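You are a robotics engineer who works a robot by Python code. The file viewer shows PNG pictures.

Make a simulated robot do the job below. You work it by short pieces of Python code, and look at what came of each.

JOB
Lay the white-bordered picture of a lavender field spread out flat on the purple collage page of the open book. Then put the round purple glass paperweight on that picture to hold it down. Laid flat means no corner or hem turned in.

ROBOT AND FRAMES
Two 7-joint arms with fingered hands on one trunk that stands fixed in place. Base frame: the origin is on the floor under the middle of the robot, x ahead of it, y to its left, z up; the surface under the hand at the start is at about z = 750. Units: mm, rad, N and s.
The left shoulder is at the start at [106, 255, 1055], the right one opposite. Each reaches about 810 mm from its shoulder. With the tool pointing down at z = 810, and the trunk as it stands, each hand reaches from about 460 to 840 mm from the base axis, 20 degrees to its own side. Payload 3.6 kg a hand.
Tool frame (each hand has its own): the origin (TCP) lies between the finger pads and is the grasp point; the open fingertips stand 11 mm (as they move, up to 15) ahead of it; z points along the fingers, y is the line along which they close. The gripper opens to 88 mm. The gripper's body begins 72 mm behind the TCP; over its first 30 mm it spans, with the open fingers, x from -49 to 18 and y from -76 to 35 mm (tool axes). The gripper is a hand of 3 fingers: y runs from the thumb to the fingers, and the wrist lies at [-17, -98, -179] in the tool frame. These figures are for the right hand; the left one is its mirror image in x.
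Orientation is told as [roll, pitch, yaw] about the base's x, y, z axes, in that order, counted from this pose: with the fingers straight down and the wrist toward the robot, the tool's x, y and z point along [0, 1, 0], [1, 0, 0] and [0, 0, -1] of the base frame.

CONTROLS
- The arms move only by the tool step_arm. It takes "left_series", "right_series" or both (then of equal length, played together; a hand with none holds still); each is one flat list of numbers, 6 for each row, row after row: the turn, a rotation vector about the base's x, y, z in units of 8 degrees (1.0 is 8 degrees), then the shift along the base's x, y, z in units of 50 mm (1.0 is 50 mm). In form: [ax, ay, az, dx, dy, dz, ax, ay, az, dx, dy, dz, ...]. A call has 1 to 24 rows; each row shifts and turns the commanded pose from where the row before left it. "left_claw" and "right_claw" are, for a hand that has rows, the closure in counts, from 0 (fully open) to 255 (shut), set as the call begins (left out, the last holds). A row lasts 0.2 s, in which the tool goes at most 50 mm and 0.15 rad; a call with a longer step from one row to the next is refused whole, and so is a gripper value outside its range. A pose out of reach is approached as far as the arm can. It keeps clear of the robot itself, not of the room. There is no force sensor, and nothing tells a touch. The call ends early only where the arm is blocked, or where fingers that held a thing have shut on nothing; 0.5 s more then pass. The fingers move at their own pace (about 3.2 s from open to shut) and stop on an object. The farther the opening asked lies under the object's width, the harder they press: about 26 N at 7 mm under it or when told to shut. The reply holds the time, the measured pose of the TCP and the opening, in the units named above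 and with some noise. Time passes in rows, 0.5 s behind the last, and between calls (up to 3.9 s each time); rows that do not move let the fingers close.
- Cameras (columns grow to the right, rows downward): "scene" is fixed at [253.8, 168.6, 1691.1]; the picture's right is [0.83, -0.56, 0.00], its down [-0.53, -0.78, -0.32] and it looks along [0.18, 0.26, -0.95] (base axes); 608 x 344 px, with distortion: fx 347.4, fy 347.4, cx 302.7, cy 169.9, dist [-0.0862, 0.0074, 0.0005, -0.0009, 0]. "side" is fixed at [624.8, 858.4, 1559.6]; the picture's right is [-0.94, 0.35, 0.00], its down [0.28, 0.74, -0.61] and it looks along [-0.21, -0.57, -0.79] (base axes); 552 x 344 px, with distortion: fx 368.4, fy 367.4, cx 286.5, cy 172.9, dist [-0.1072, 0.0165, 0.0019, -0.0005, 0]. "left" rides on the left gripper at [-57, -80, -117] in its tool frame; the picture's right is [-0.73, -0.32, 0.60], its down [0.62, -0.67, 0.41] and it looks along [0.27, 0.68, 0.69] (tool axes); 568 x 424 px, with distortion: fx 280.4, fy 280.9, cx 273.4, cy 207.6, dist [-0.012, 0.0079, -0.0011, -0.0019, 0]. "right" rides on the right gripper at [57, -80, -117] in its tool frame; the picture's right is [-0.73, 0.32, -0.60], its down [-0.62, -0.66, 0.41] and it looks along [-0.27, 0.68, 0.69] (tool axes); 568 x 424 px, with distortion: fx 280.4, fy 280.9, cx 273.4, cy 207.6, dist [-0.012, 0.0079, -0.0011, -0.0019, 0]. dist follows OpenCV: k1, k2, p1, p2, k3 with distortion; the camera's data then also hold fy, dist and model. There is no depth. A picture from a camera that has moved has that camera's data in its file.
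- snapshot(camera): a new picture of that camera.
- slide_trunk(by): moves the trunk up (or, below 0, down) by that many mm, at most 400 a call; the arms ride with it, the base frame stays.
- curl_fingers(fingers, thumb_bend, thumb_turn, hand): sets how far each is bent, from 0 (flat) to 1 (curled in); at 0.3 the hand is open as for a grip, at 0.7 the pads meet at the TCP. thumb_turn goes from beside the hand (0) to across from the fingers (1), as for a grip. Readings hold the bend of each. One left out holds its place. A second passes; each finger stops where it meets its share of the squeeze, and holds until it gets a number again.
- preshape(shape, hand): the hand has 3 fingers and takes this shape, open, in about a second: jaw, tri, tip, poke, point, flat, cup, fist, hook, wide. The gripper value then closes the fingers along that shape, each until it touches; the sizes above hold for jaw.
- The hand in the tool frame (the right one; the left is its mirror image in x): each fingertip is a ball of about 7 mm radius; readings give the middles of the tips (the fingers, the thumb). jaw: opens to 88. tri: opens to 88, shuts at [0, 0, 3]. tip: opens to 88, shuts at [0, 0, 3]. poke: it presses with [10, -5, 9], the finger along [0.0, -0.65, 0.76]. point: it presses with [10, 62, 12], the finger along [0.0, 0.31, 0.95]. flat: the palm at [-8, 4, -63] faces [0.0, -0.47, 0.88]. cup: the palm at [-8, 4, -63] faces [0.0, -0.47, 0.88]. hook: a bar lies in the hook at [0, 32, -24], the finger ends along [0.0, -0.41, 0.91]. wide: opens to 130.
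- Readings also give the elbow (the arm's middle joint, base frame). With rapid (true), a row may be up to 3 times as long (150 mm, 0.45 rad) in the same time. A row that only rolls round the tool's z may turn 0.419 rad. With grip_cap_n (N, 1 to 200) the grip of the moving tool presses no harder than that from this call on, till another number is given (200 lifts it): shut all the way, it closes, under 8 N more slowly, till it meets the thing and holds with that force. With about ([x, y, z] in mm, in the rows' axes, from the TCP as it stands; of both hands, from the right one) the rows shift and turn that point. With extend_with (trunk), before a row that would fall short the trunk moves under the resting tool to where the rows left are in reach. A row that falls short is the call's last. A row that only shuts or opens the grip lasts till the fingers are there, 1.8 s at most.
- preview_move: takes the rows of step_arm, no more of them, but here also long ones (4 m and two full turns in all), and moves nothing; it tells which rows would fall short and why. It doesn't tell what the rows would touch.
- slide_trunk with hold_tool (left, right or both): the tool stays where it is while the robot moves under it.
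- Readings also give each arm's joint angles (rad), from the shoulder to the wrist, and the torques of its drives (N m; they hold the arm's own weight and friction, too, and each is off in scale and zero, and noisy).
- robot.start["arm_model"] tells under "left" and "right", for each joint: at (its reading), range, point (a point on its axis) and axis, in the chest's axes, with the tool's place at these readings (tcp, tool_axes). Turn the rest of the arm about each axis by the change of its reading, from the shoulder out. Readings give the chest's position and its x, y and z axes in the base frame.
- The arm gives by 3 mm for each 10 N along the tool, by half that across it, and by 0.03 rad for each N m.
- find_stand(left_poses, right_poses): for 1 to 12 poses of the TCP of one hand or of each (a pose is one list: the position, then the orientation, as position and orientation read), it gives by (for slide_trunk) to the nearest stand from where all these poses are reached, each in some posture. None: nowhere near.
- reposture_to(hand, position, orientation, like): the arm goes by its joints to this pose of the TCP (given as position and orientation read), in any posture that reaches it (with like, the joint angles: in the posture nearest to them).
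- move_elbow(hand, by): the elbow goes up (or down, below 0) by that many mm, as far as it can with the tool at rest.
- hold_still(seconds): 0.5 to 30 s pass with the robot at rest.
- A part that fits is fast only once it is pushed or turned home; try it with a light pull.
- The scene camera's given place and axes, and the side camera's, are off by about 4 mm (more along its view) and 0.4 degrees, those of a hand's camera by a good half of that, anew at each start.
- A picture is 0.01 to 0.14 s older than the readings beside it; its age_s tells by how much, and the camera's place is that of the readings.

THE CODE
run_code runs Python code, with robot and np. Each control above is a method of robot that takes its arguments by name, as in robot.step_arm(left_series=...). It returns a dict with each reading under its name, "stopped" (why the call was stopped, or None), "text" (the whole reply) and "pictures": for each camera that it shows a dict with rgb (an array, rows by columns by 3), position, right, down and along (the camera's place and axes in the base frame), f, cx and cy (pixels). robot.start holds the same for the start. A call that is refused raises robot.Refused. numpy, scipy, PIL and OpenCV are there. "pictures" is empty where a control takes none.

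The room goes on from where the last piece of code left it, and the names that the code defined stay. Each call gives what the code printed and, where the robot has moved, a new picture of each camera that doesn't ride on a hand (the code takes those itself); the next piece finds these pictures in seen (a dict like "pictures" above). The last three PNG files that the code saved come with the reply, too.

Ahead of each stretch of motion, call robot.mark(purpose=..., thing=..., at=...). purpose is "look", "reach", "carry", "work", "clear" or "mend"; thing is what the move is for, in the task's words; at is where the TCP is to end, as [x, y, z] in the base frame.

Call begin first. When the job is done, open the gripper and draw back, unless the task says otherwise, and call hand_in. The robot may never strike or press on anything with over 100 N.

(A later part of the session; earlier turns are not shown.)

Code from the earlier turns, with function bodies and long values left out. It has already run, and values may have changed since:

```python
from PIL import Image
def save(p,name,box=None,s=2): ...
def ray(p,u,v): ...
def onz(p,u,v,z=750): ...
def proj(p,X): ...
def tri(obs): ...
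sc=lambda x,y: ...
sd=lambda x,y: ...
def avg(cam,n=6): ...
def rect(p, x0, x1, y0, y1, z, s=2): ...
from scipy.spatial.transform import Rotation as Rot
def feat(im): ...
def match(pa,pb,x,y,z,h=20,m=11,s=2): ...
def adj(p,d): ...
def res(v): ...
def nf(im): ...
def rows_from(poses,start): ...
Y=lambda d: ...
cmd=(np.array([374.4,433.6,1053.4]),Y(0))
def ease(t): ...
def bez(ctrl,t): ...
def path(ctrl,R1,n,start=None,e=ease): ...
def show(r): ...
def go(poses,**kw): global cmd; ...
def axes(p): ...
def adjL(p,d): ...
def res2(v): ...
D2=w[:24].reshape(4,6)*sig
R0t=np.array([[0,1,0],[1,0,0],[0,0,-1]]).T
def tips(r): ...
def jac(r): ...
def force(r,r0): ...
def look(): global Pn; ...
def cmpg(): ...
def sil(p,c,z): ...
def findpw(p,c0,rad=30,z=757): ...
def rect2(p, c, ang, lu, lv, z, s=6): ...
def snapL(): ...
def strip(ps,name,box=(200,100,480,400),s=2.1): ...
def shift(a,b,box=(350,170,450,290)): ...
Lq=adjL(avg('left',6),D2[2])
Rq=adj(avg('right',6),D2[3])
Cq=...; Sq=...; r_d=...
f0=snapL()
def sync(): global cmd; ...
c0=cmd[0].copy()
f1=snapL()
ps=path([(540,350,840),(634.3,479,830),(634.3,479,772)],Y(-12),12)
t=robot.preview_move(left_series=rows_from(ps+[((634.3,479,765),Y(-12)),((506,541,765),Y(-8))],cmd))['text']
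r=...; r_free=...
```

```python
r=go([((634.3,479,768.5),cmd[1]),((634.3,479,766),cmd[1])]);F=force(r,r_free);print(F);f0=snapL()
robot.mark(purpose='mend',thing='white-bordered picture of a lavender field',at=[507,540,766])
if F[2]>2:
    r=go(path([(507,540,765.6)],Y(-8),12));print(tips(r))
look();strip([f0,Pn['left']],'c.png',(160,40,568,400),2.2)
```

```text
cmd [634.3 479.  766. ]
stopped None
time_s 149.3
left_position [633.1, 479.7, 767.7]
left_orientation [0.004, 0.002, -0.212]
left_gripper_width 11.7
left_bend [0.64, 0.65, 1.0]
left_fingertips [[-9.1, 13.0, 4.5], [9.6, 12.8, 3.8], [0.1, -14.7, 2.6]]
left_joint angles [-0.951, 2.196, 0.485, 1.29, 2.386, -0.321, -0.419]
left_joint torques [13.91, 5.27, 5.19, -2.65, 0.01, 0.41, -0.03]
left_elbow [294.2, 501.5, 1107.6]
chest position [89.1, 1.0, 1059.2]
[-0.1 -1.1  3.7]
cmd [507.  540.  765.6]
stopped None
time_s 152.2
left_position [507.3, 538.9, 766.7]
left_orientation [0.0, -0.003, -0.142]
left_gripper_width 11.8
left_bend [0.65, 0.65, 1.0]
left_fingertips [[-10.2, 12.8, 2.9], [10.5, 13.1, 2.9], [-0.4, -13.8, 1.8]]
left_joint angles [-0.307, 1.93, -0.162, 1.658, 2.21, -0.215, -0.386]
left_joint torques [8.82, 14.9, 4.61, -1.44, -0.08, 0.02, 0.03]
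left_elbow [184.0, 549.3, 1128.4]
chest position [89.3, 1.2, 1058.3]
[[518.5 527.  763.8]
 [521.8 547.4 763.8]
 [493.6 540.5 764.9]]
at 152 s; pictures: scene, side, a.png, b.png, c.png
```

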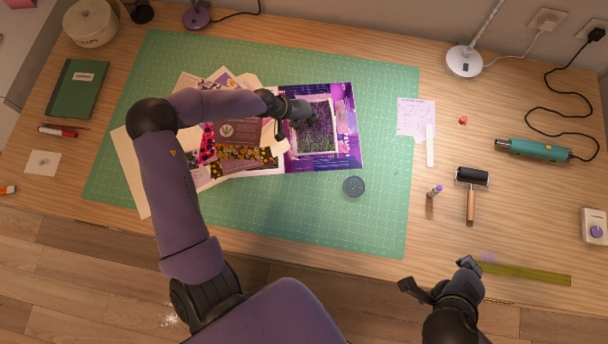

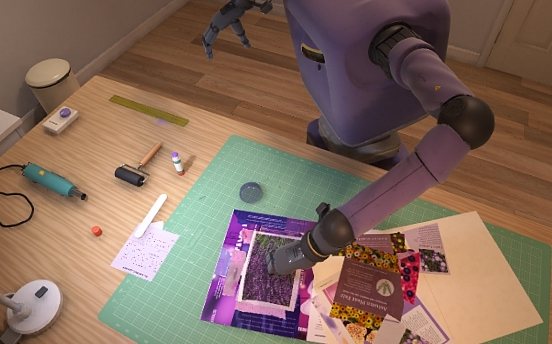

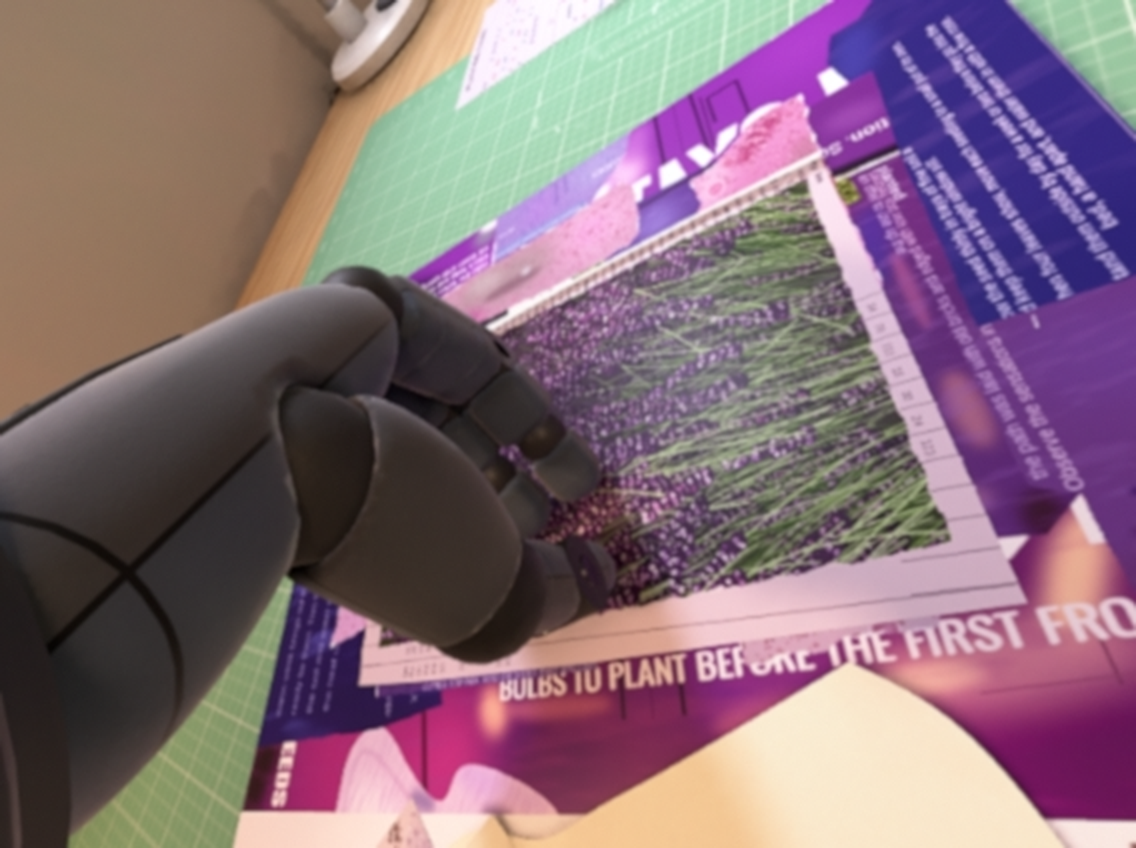

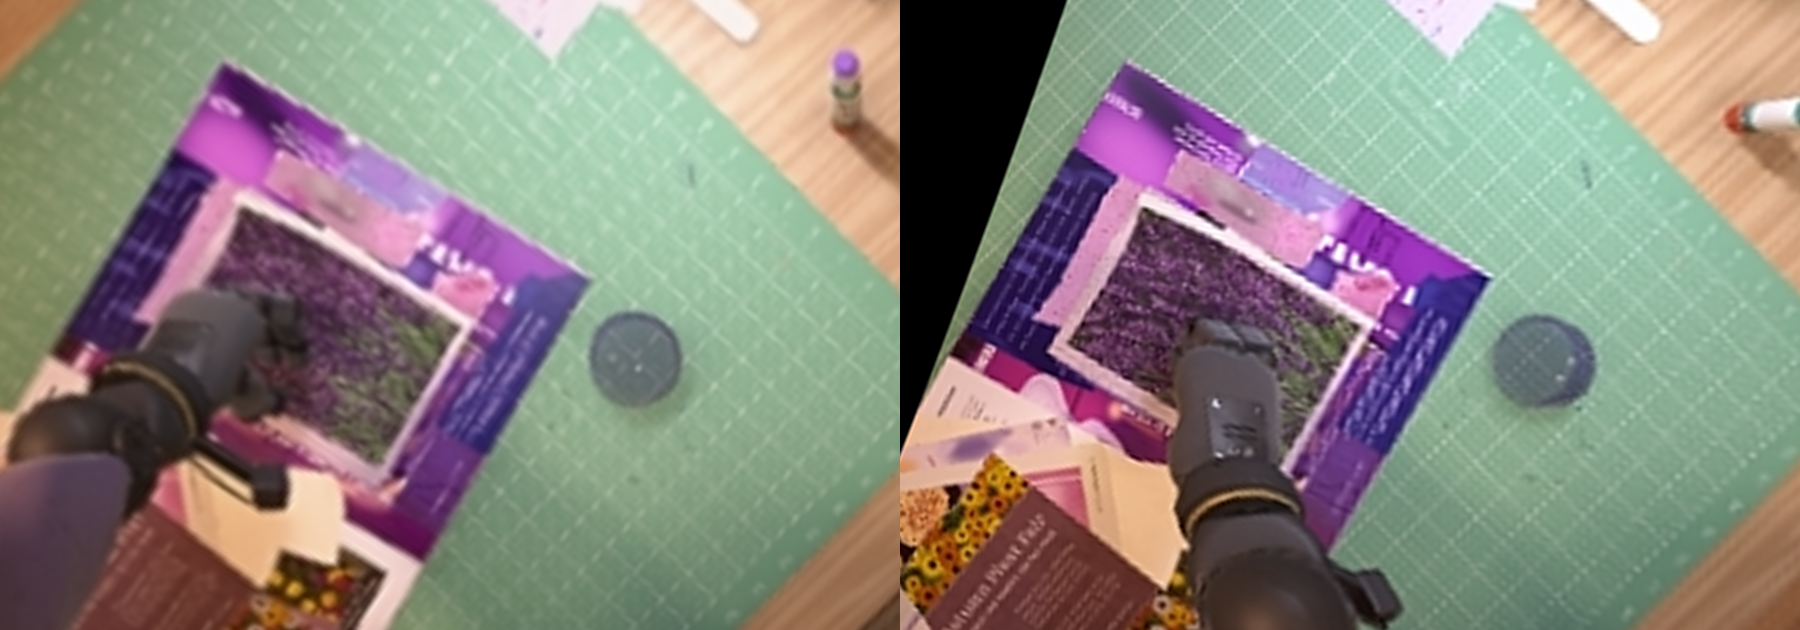

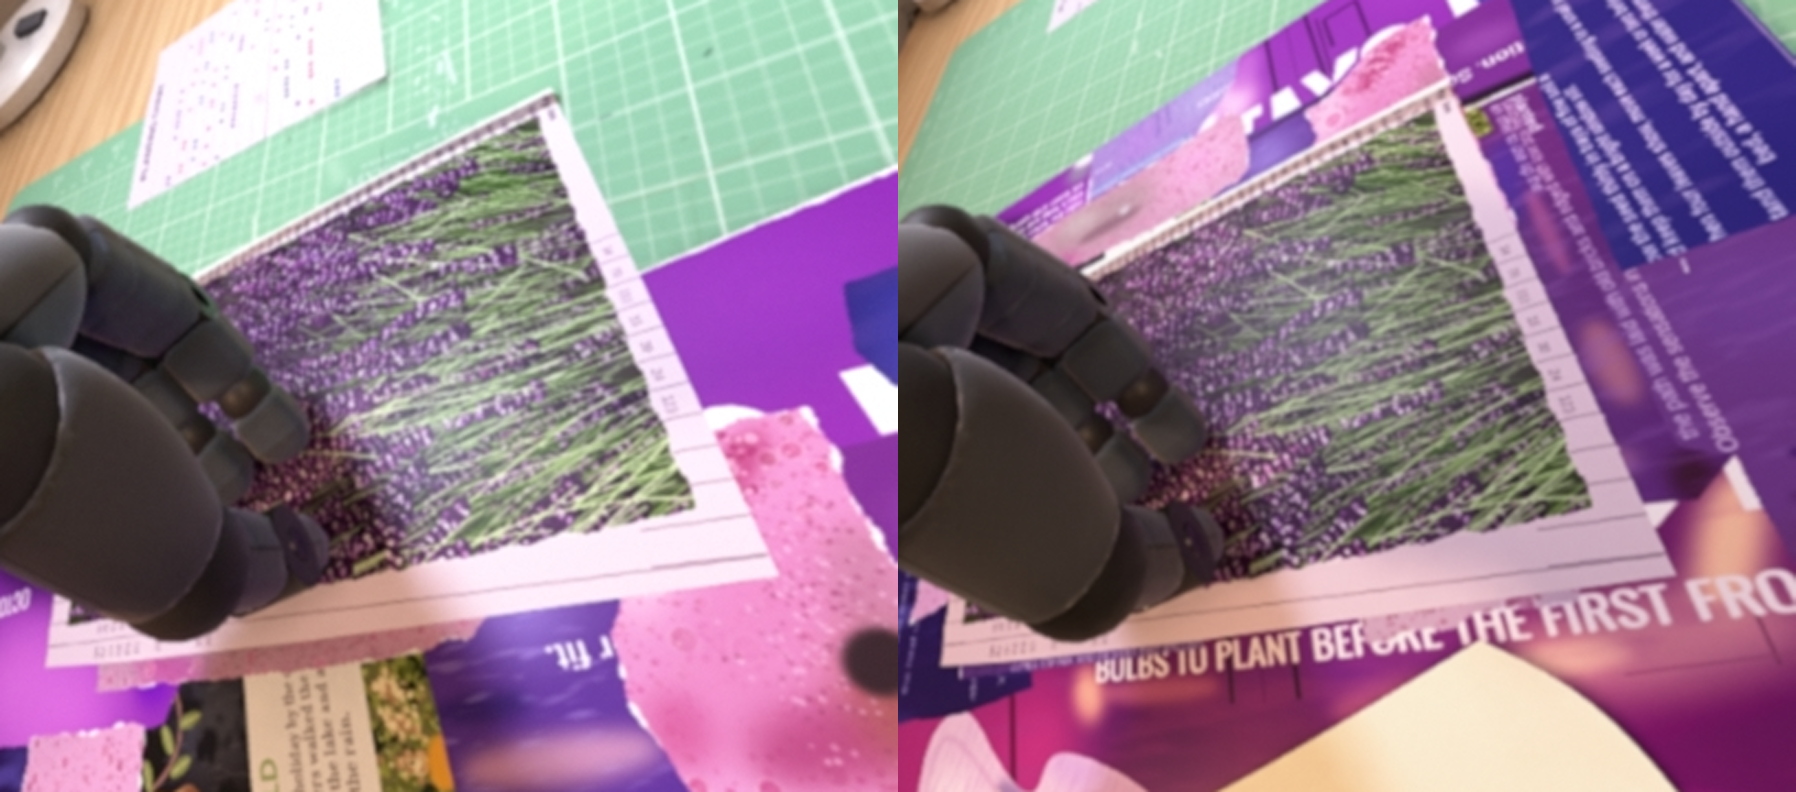

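```python
Lq=adjL(avg('left',4),D2[2]);Sq=adj(avg('side',4),D2[1]);Cq=adj(avg('scene',4),D2[0])
HM=np.array([590.5,490]);ANG=59.6
U=np.array([np.cos(np.radians(ANG)),np.sin(np.radians(ANG)),0]);V=np.array([U[1],-U[0],0])
def hemview(ps,name='c.png'): Image.fromarray(np.vstack([rect2(p,HM,ANG,(-110,110),(-35,25),757.3,6) for p in ps])).save(name)
hemview([Lq,Sq,Cq],'b.png')
RP=lambda d:Rot.from_rotvec(-U*np.radians(d))*Y(ANG-90)
robot.mark(purpose='mend',thing='hem of the picture of a lavender field',at=[536,516,768])
r=go(path([(507,540,783),(535.8,516.3,785),(535.8,516.3,772)],RP(2),8),left_claw=95);r_free=r
r=go([((535.8,516.3,769),cmd[1]),((535.8,516.3,767.3),cmd[1])]);print(force(r,r_free),tips(r))
f0=adjL(avg('left',3),D2[2]);save(f0,'a.png',(180,80,480,380),3.6)
hemview([f0,adj(avg('side',3),D2[1]),adj(avg('scene',3),D2[0])])
print((tips(r)-np.r_[HM,0])@V)
```

```text
cmd [535.8 516.3 772. ]
stopped None
time_s 154.3
left_position [535.8, 518.0, 772.7]
left_orientation [0.001, -0.036, -0.528]
left_gripper_width 54.3
left_bend [0.45, 0.46, 0.99]
left_fingertips [[-9.8, 34.8, 3.1], [10.0, 35.5, 3.0], [0.3, -34.8, 2.1]]
left_joint angles [-0.744, 1.82, 0.459, 1.457, 2.44, -0.553, -0.997]
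left_joint torques [10.91, 11.35, 7.9, -1.6, 0.2, 0.25, 0.01]
left_elbow [192.9, 554.1, 1082.7]
chest position [90.1, 2.0, 1058.3]
cmd [535.8 516.3 767.3]
stopped None
time_s 154.9
left_position [535.3, 515.5, 768.4]
left_orientation [0.001, -0.035, -0.528]
left_gripper_width 54.3
left_bend [0.45, 0.46, 0.99]
left_fingertips [[-9.8, 34.8, 3.1], [10.0, 35.5, 3.0], [0.3, -34.8, 2.1]]
left_joint angles [-0.764, 1.822, 0.466, 1.456, 2.449, -0.543, -1.007]
left_joint torques [12.25, 9.74, 7.29, -1.12, 0.1, 0.43, 0.06]
left_elbow [198.3, 555.8, 1080.3]
chest position [90.1, 2.0, 1058.3]
[-0.6  0.   1. ] [[560.5 489.5 766.5]
 [571.1 506.2 766.7]
 [505.5 533.2 765.1]]
[-25.6 -25.  -95.2]
at 155 s; pictures: scene, side, b.png, a.png, c.png
```

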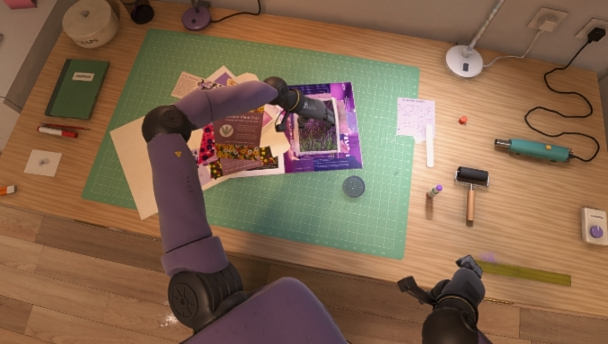

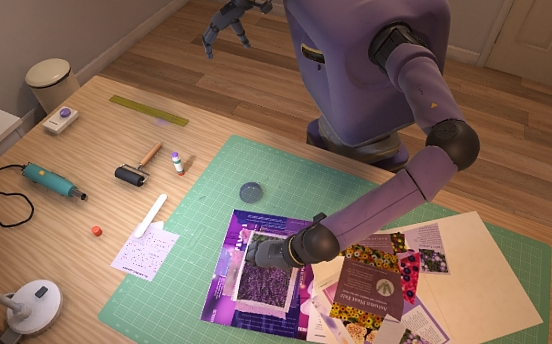

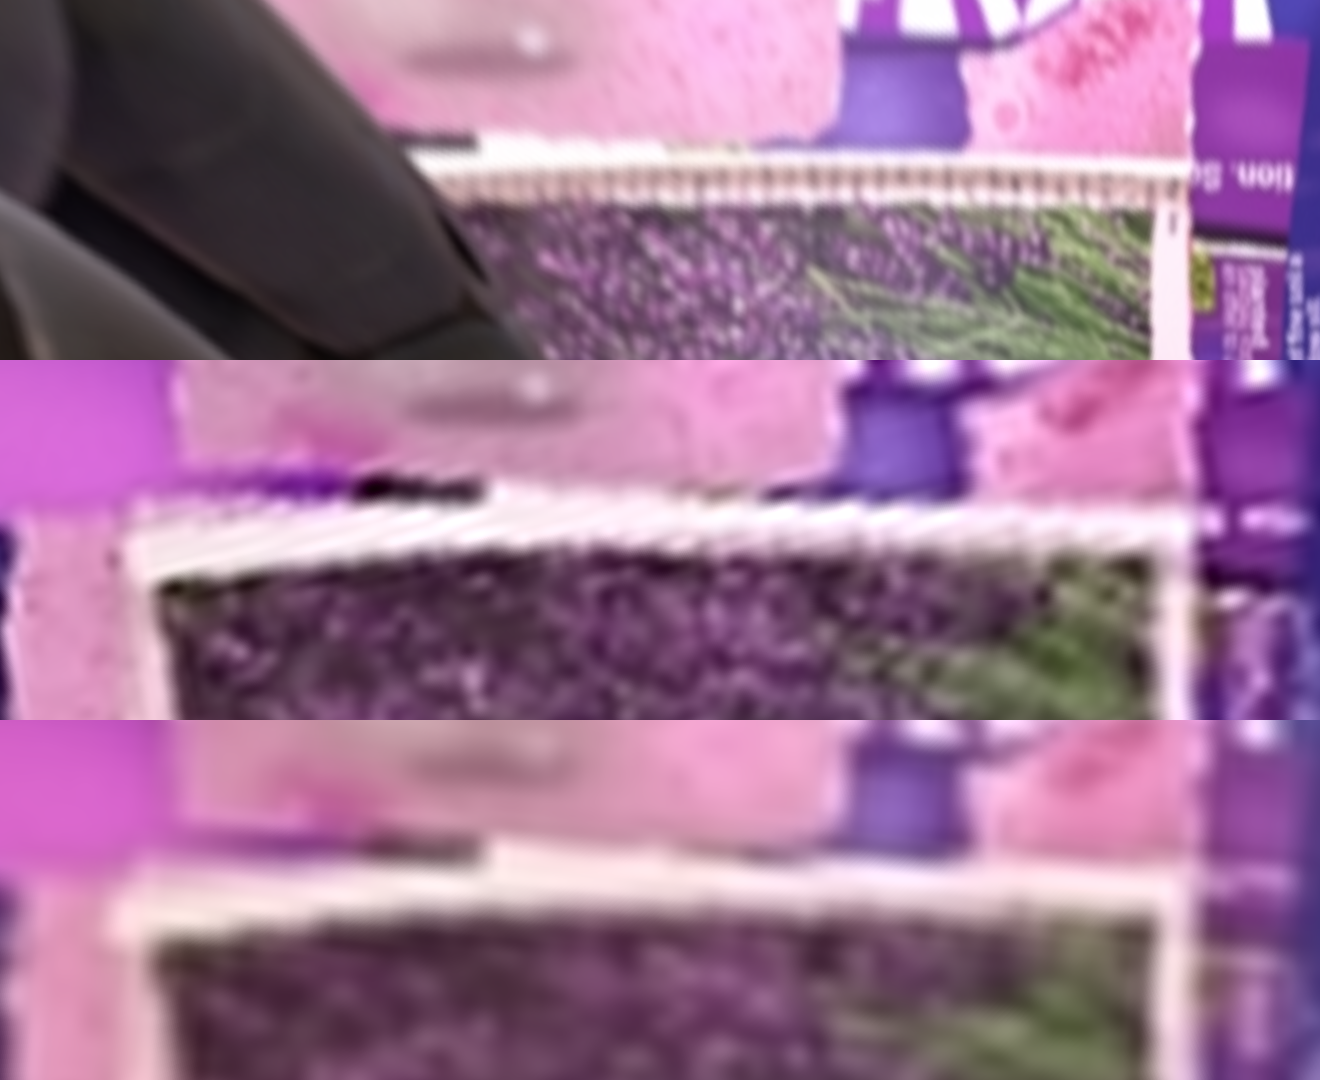

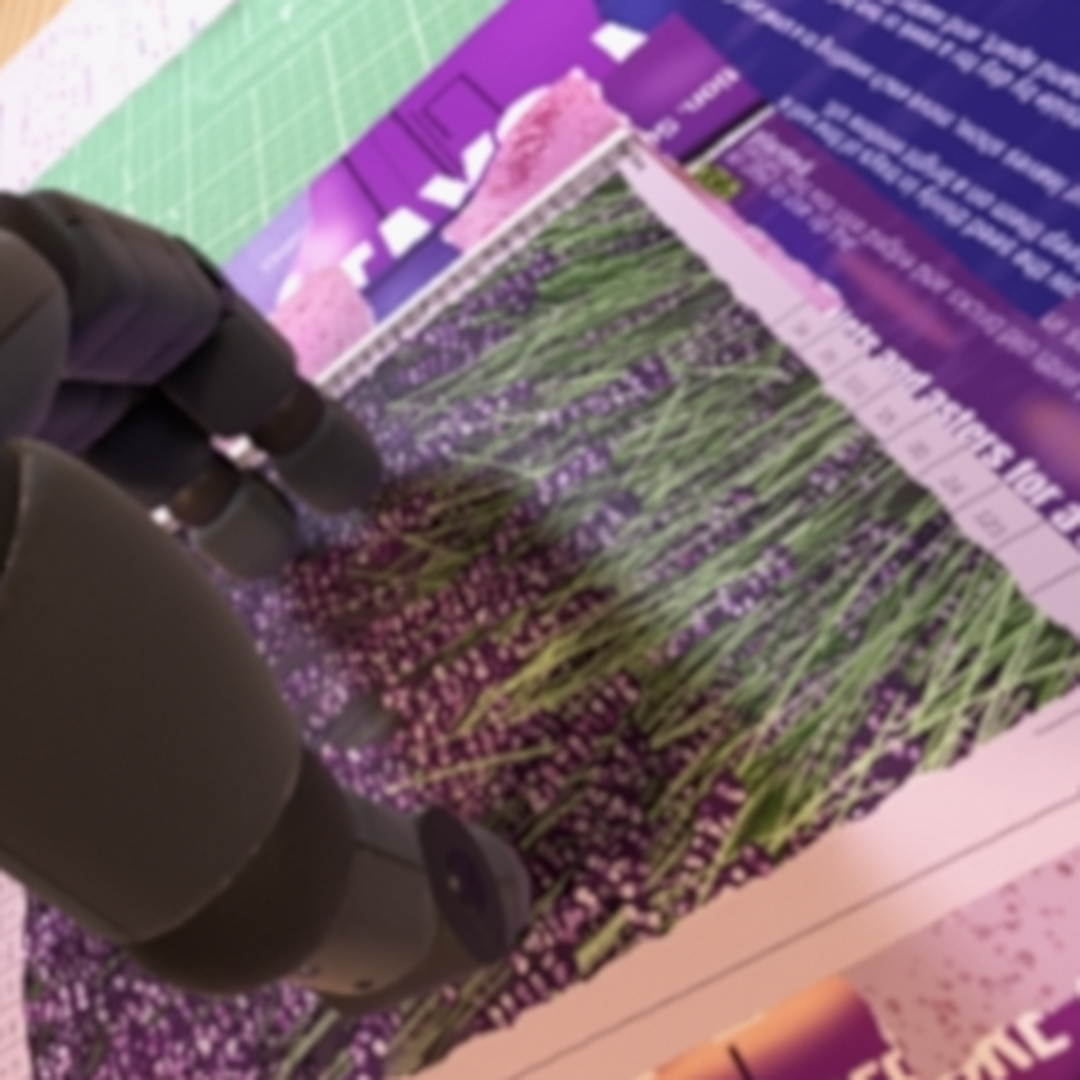

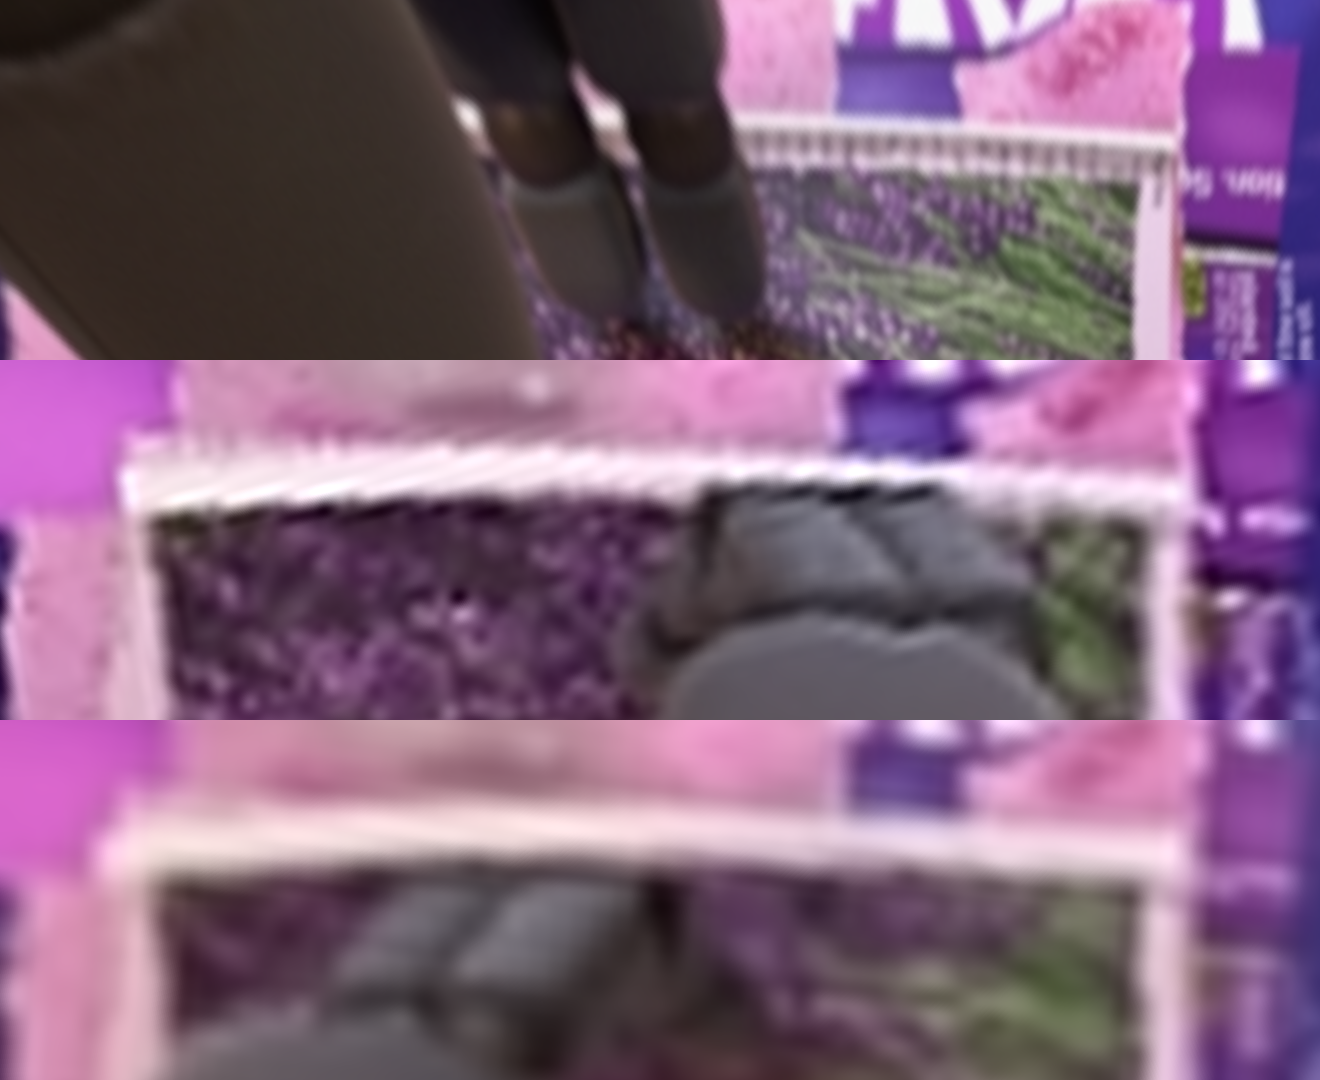

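```python
TH=tips(r)[2].copy();TH[2]=762.9   # commanded thumb tip
def pose_th(w,d):
    R=RP(d);off=R.as_matrix()@R0t@np.array([0,-(w/2+7.7),2.1]);return (TH-off,R)
r=go([pose_th(54.3,1.3)]);print(force(r,r_free),tips(r))
r=go([pose_th(w,1.1) for w in (59.5,65,70,72.5)],left_claw=45);print(force(r,r_free),tips(r),(tips(r)-np.r_[HM,0])@V)
def hemlook():
    global f0
    f0=adjL(avg('left',3),D2[2]);save(f0,'a.png',(220,100,400,260),6.5)
    hemview([f0,adj(avg('side',3),D2[1]),adj(avg('scene',3),D2[0])])
hemlook()
```

```text
cmd [535.5 515.6 765.8]
stopped None
time_s 155.5
left_position [536.8, 516.5, 768.1]
left_orientation [0.0, -0.024, -0.528]
left_gripper_width 54.3
left_bend [0.45, 0.46, 1.0]
left_fingertips [[-9.8, 34.8, 3.1], [10.0, 35.5, 3.0], [0.8, -36.4, 1.4]]
left_joint angles [-0.768, 1.834, 0.463, 1.452, 2.449, -0.543, -1.0]
left_joint torques [10.99, 9.01, 6.05, -1.05, -0.03, 0.17, 0.07]
left_elbow [200.9, 551.7, 1081.1]
chest position [89.9, 1.8, 1058.4]
[ 0.5 -0.3  3.1] [[562.  490.5 765.8]
 [572.6 507.2 766. ]
 [505.8 535.5 765.8]]
cmd [543.3 511.  765.8]
stopped None
time_s 156.8
left_position [542.2, 510.4, 766.3]
left_orientation [0.003, -0.013, -0.526]
left_gripper_width 73.5
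left_bend [0.37, 0.36, 0.98]
left_fingertips [[-10.8, 43.2, 3.5], [9.6, 43.1, 3.8], [0.6, -47.4, 2.4]]
left_joint angles [-0.794, 1.869, 0.471, 1.443, 2.463, -0.529, -0.988]
left_joint torques [10.96, 10.37, 7.36, -1.61, 0.17, 0.32, 0.01]
left_elbow [206.3, 549.3, 1085.6]
chest position [89.9, 1.8, 1058.4]
[-0.1 -0.4  0.9] [[574.2 479.4 763.3]
 [584.3 497.  763.1]
 [501.5 534.7 763.3]] [ -8.7  -8.9 -99.3]
at 157 s; pictures: scene, side, a.png, c.png
```

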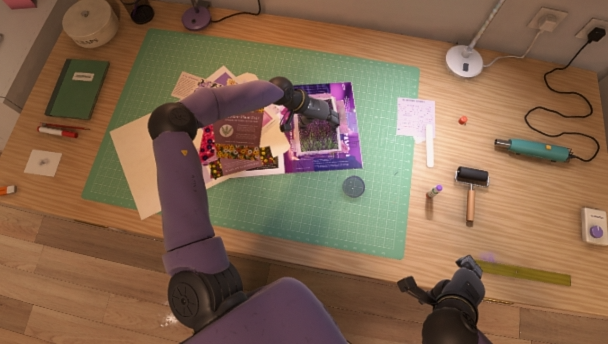

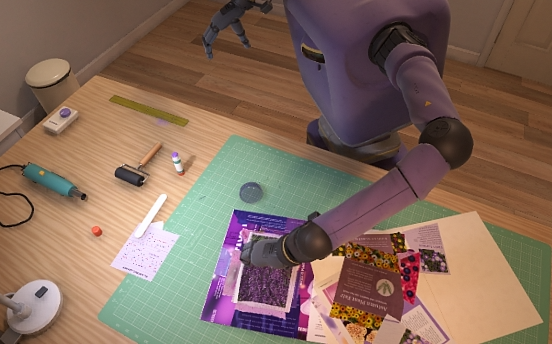

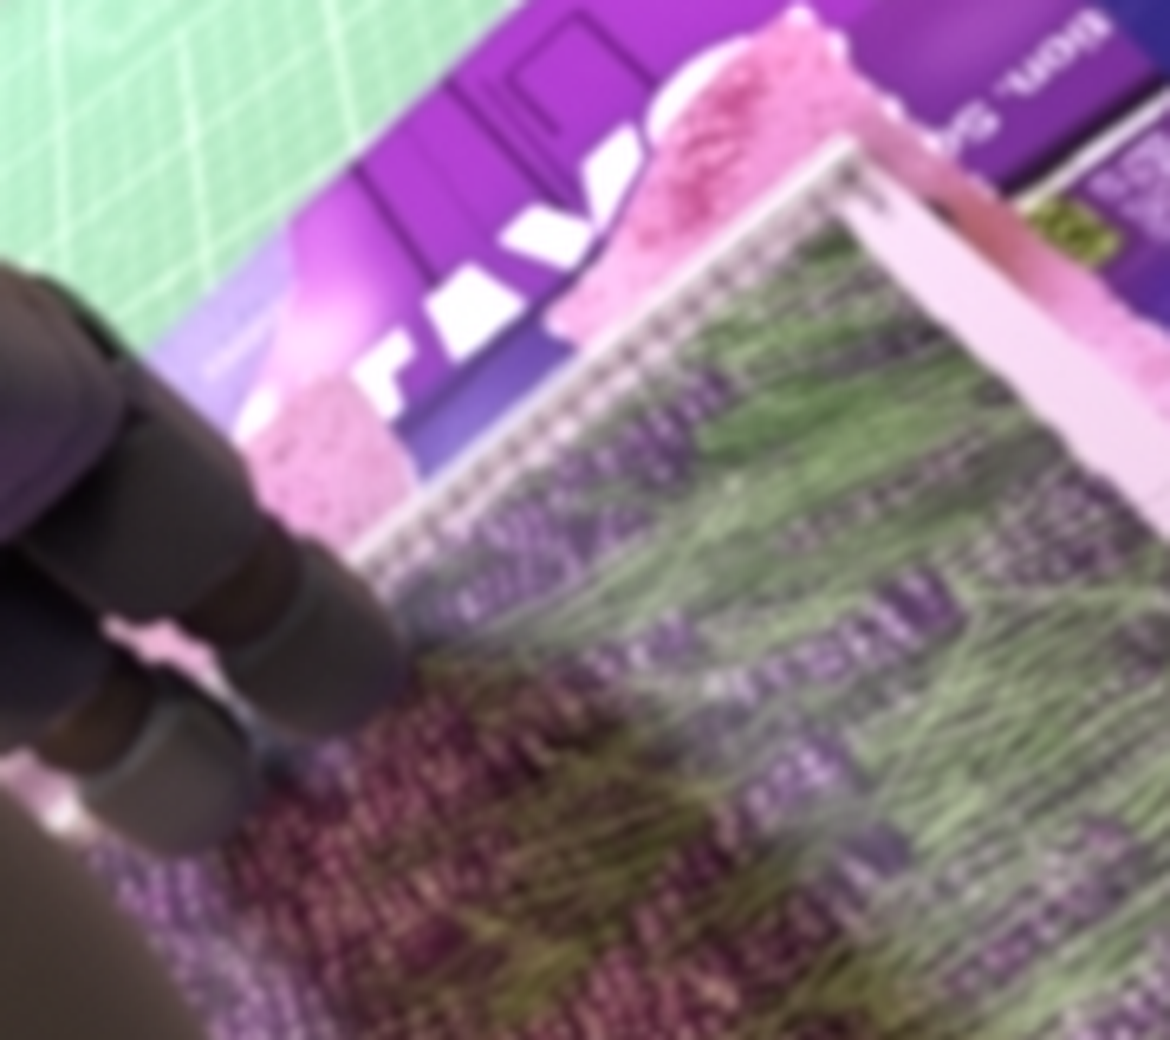

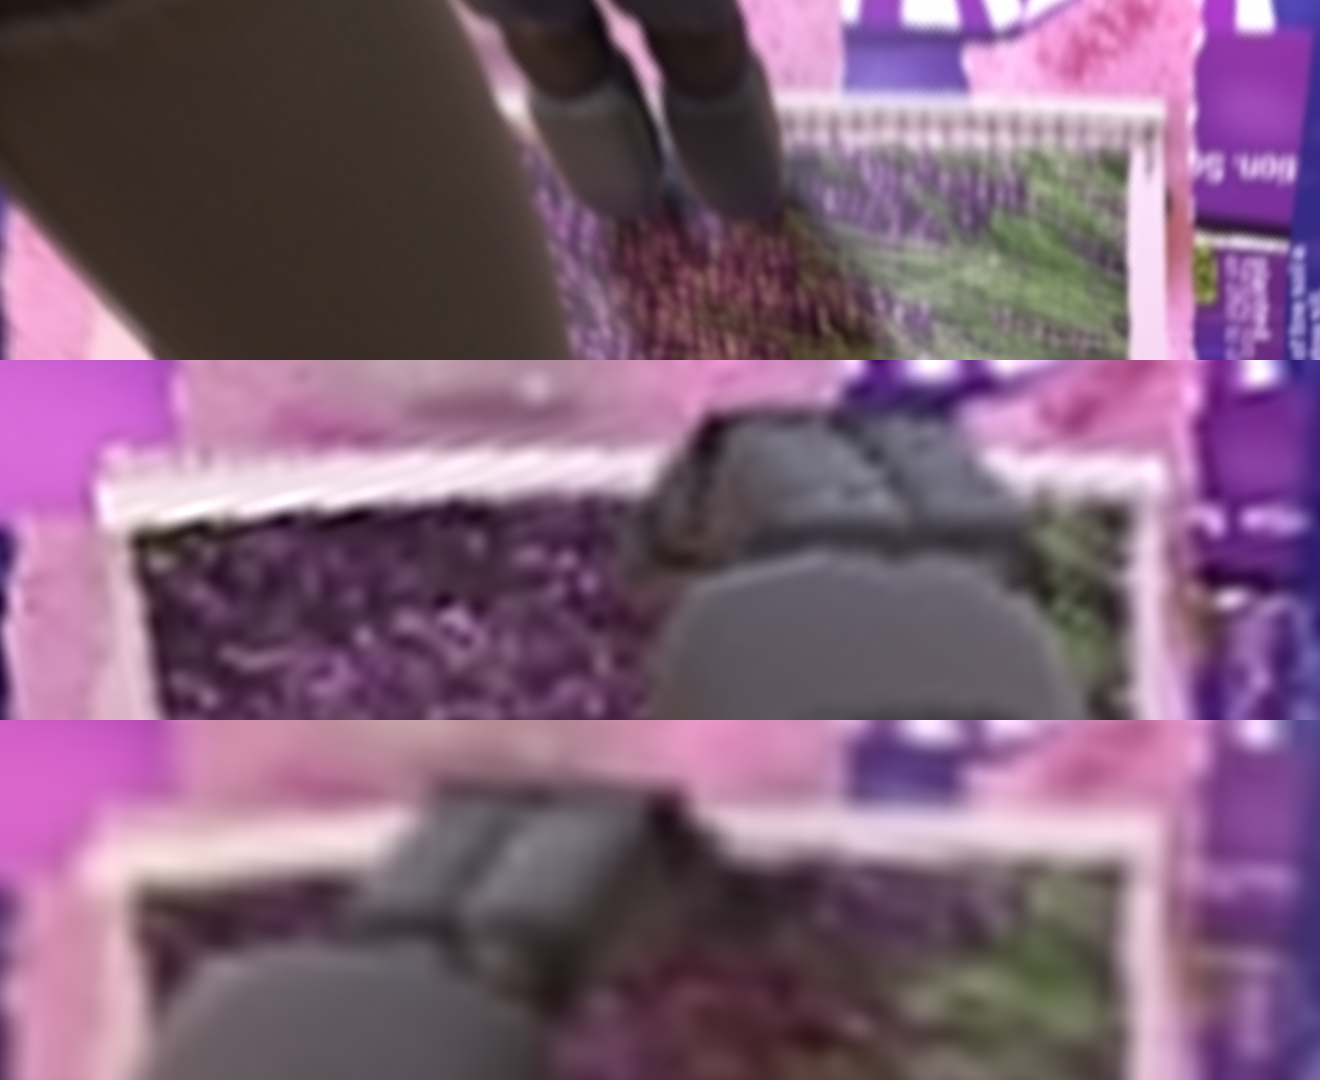

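```python
TH[2]-=1.0
r=go([pose_th(w,d) for w,d in ((77,1.8),(81,3.0))],left_claw=20);print(force(r,r_free),tips(r),(tips(r)-np.r_[HM,0])@V)
hemlook();save(f0,'b.png',None,2)
```

```text
cmd [546.9 508.9 766.5]
stopped None
time_s 158.0
left_position [547.4, 508.3, 767.4]
left_orientation [0.004, -0.046, -0.531]
left_gripper_width 80.1
left_bend [0.34, 0.04, 0.99]
left_fingertips [[-9.8, 46.9, 2.9], [10.2, 47.5, 3.6], [0.3, -49.2, 1.6]]
left_joint angles [-0.82, 1.855, 0.508, 1.443, 2.489, -0.515, -1.025]
left_joint torques [9.89, 8.1, 6.1, -1.28, 0.08, 0.1, 0.01]
left_elbow [206.3, 552.1, 1082.9]
chest position [90.0, 1.7, 1058.4]
[ 1.4 -0.7  2.7] [[583.  476.1 766.6]
 [593.6 493.  766. ]
 [505.2 533.4 763.5]] [  0.5   1.2 -95.5]
at 158 s; pictures: scene, side, a.png, c.png, b.png
```

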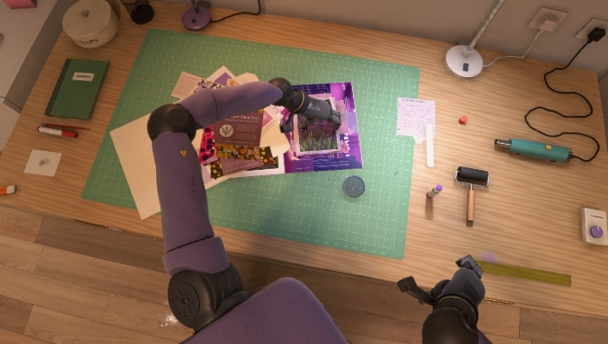

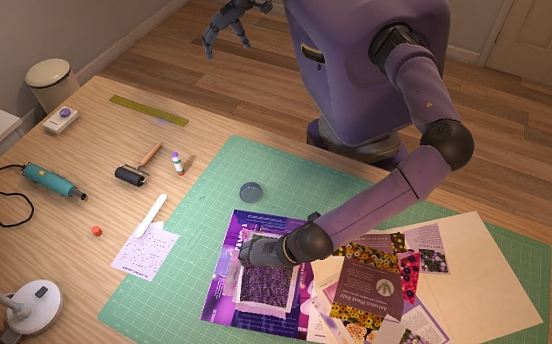

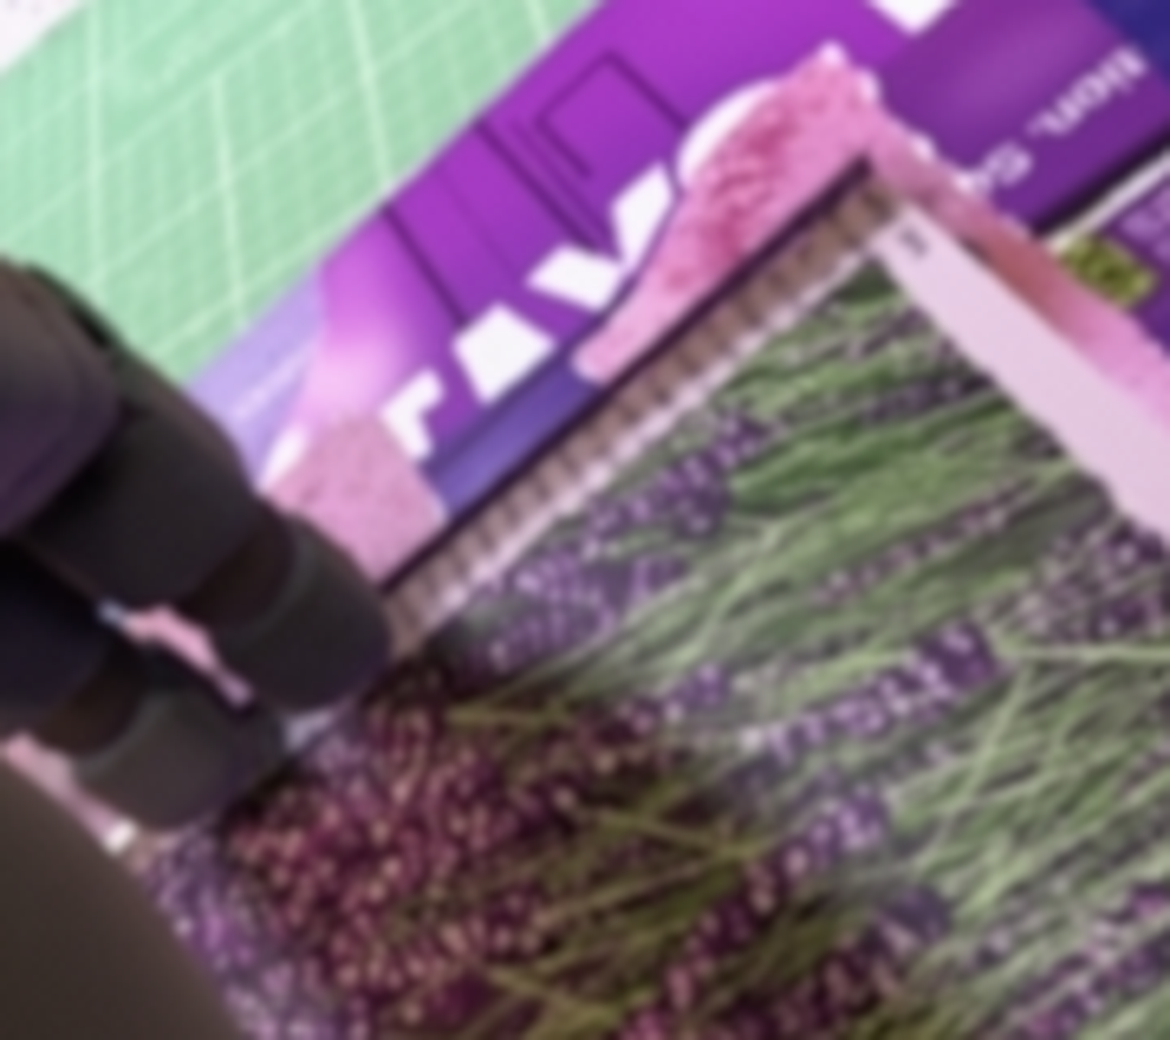

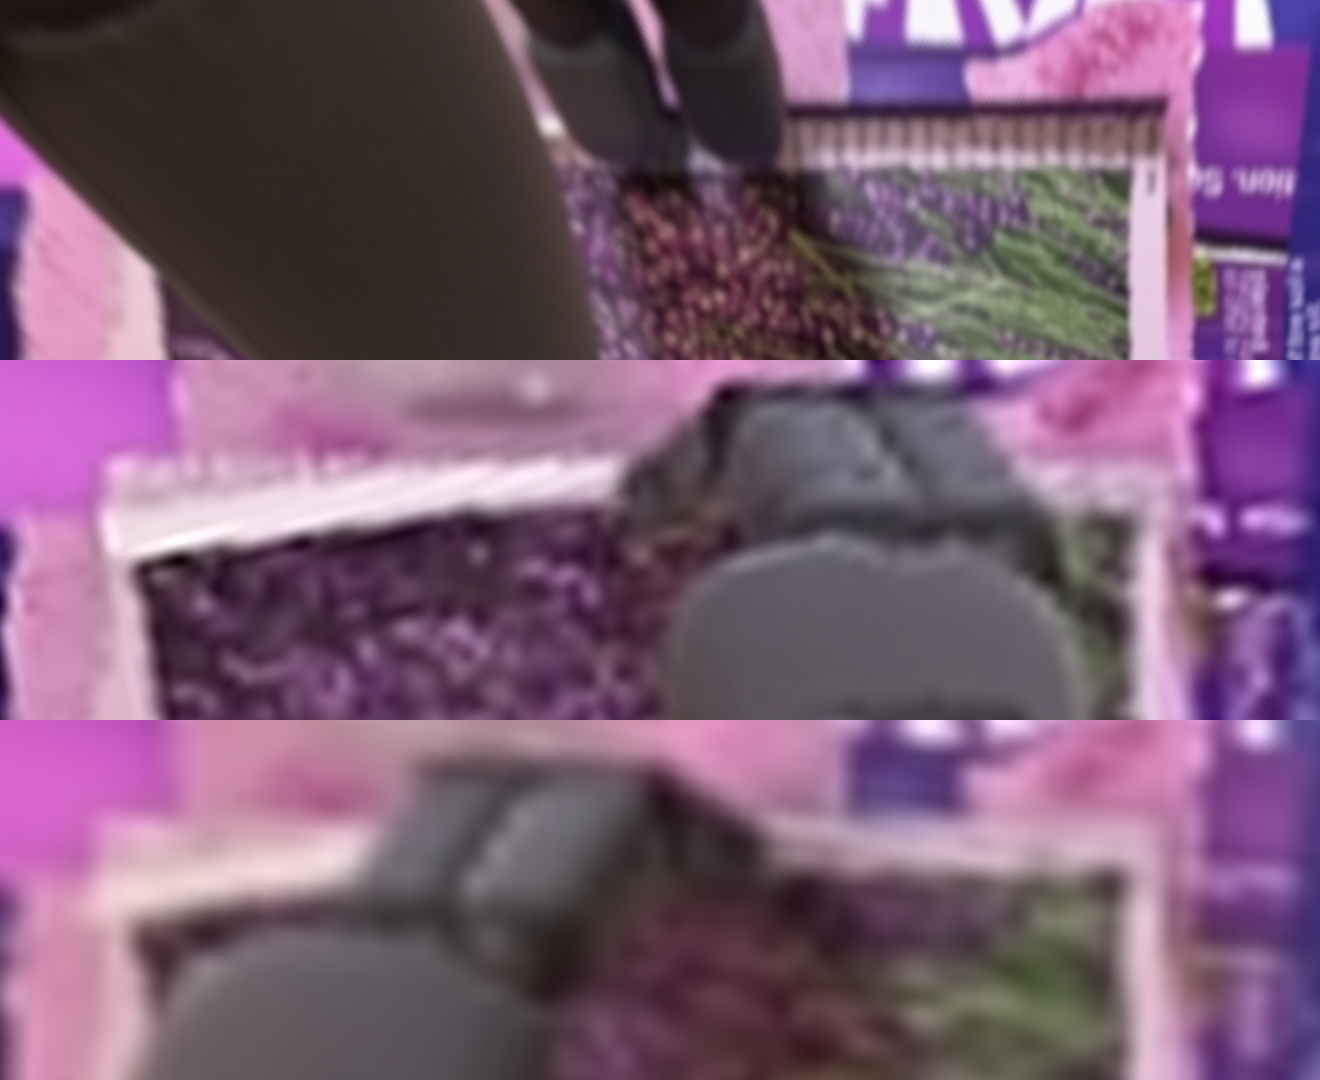

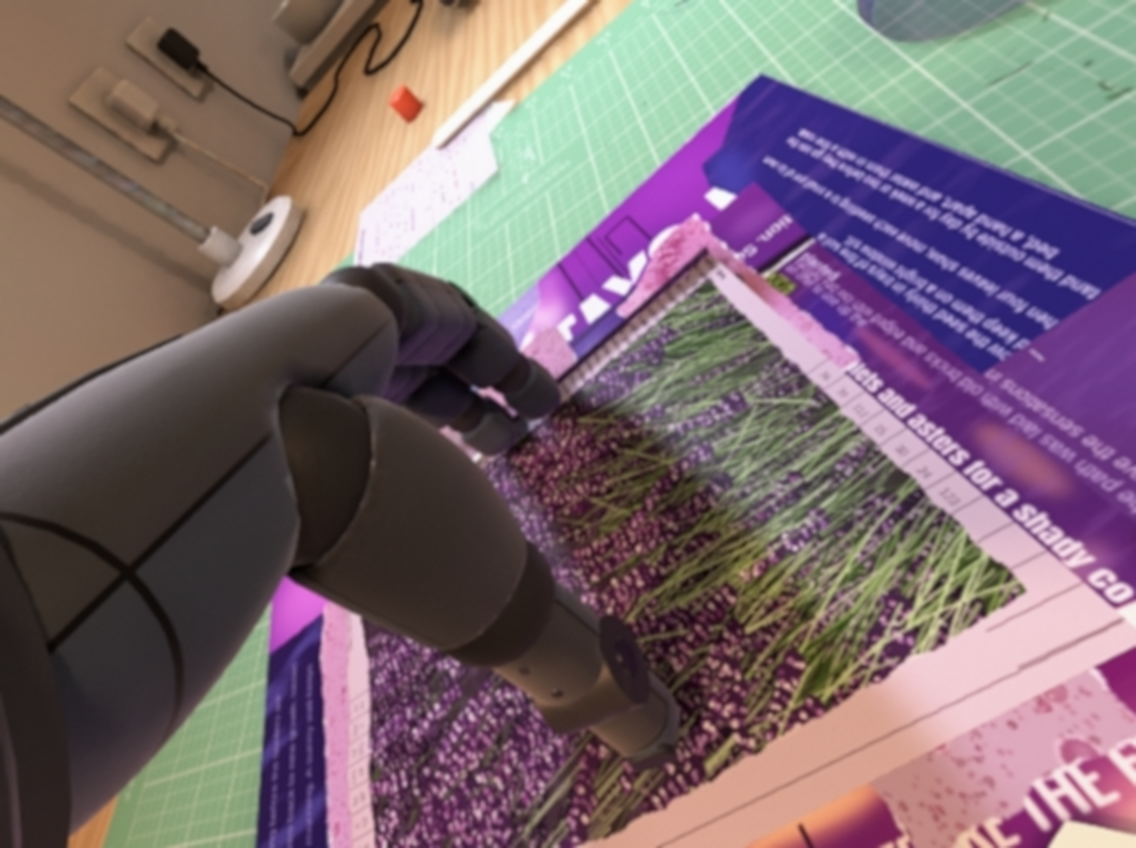

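```python
r=go([pose_th(w,d) for w,d in ((85,3.0),(89,2.8))],left_claw=0);print(force(r,r_free),tips(r),(tips(r)-np.r_[HM,0])@V)
hemlook();save(f0,'b.png',None,2)
```

```text
cmd [550.4 506.9 766.5]
stopped None
time_s 158.9
left_position [549.4, 506.7, 765.8]
left_orientation [0.002, -0.044, -0.529]
left_gripper_width 81.6
left_bend [0.3, 0.36, 1.0]
left_fingertips [[-10.0, 51.4, 3.0], [9.6, 50.9, 3.2], [-1.6, -54.0, 0.4]]
left_joint angles [-0.834, 1.866, 0.515, 1.438, 2.499, -0.511, -1.026]
left_joint torques [11.69, 8.52, 7.77, -1.24, 0.15, 0.44, 0.01]
left_elbow [207.5, 548.5, 1085.0]
chest position [90.2, 1.9, 1058.3]
[ 0.2 -0.6 -0.2] [[588.8 472.1 765. ]
 [598.3 489.3 764.9]
 [502.  532.5 763. ]] [  7.6   7.1 -97.8]
at 159 s; pictures: scene, side, a.png, c.png, b.png
```

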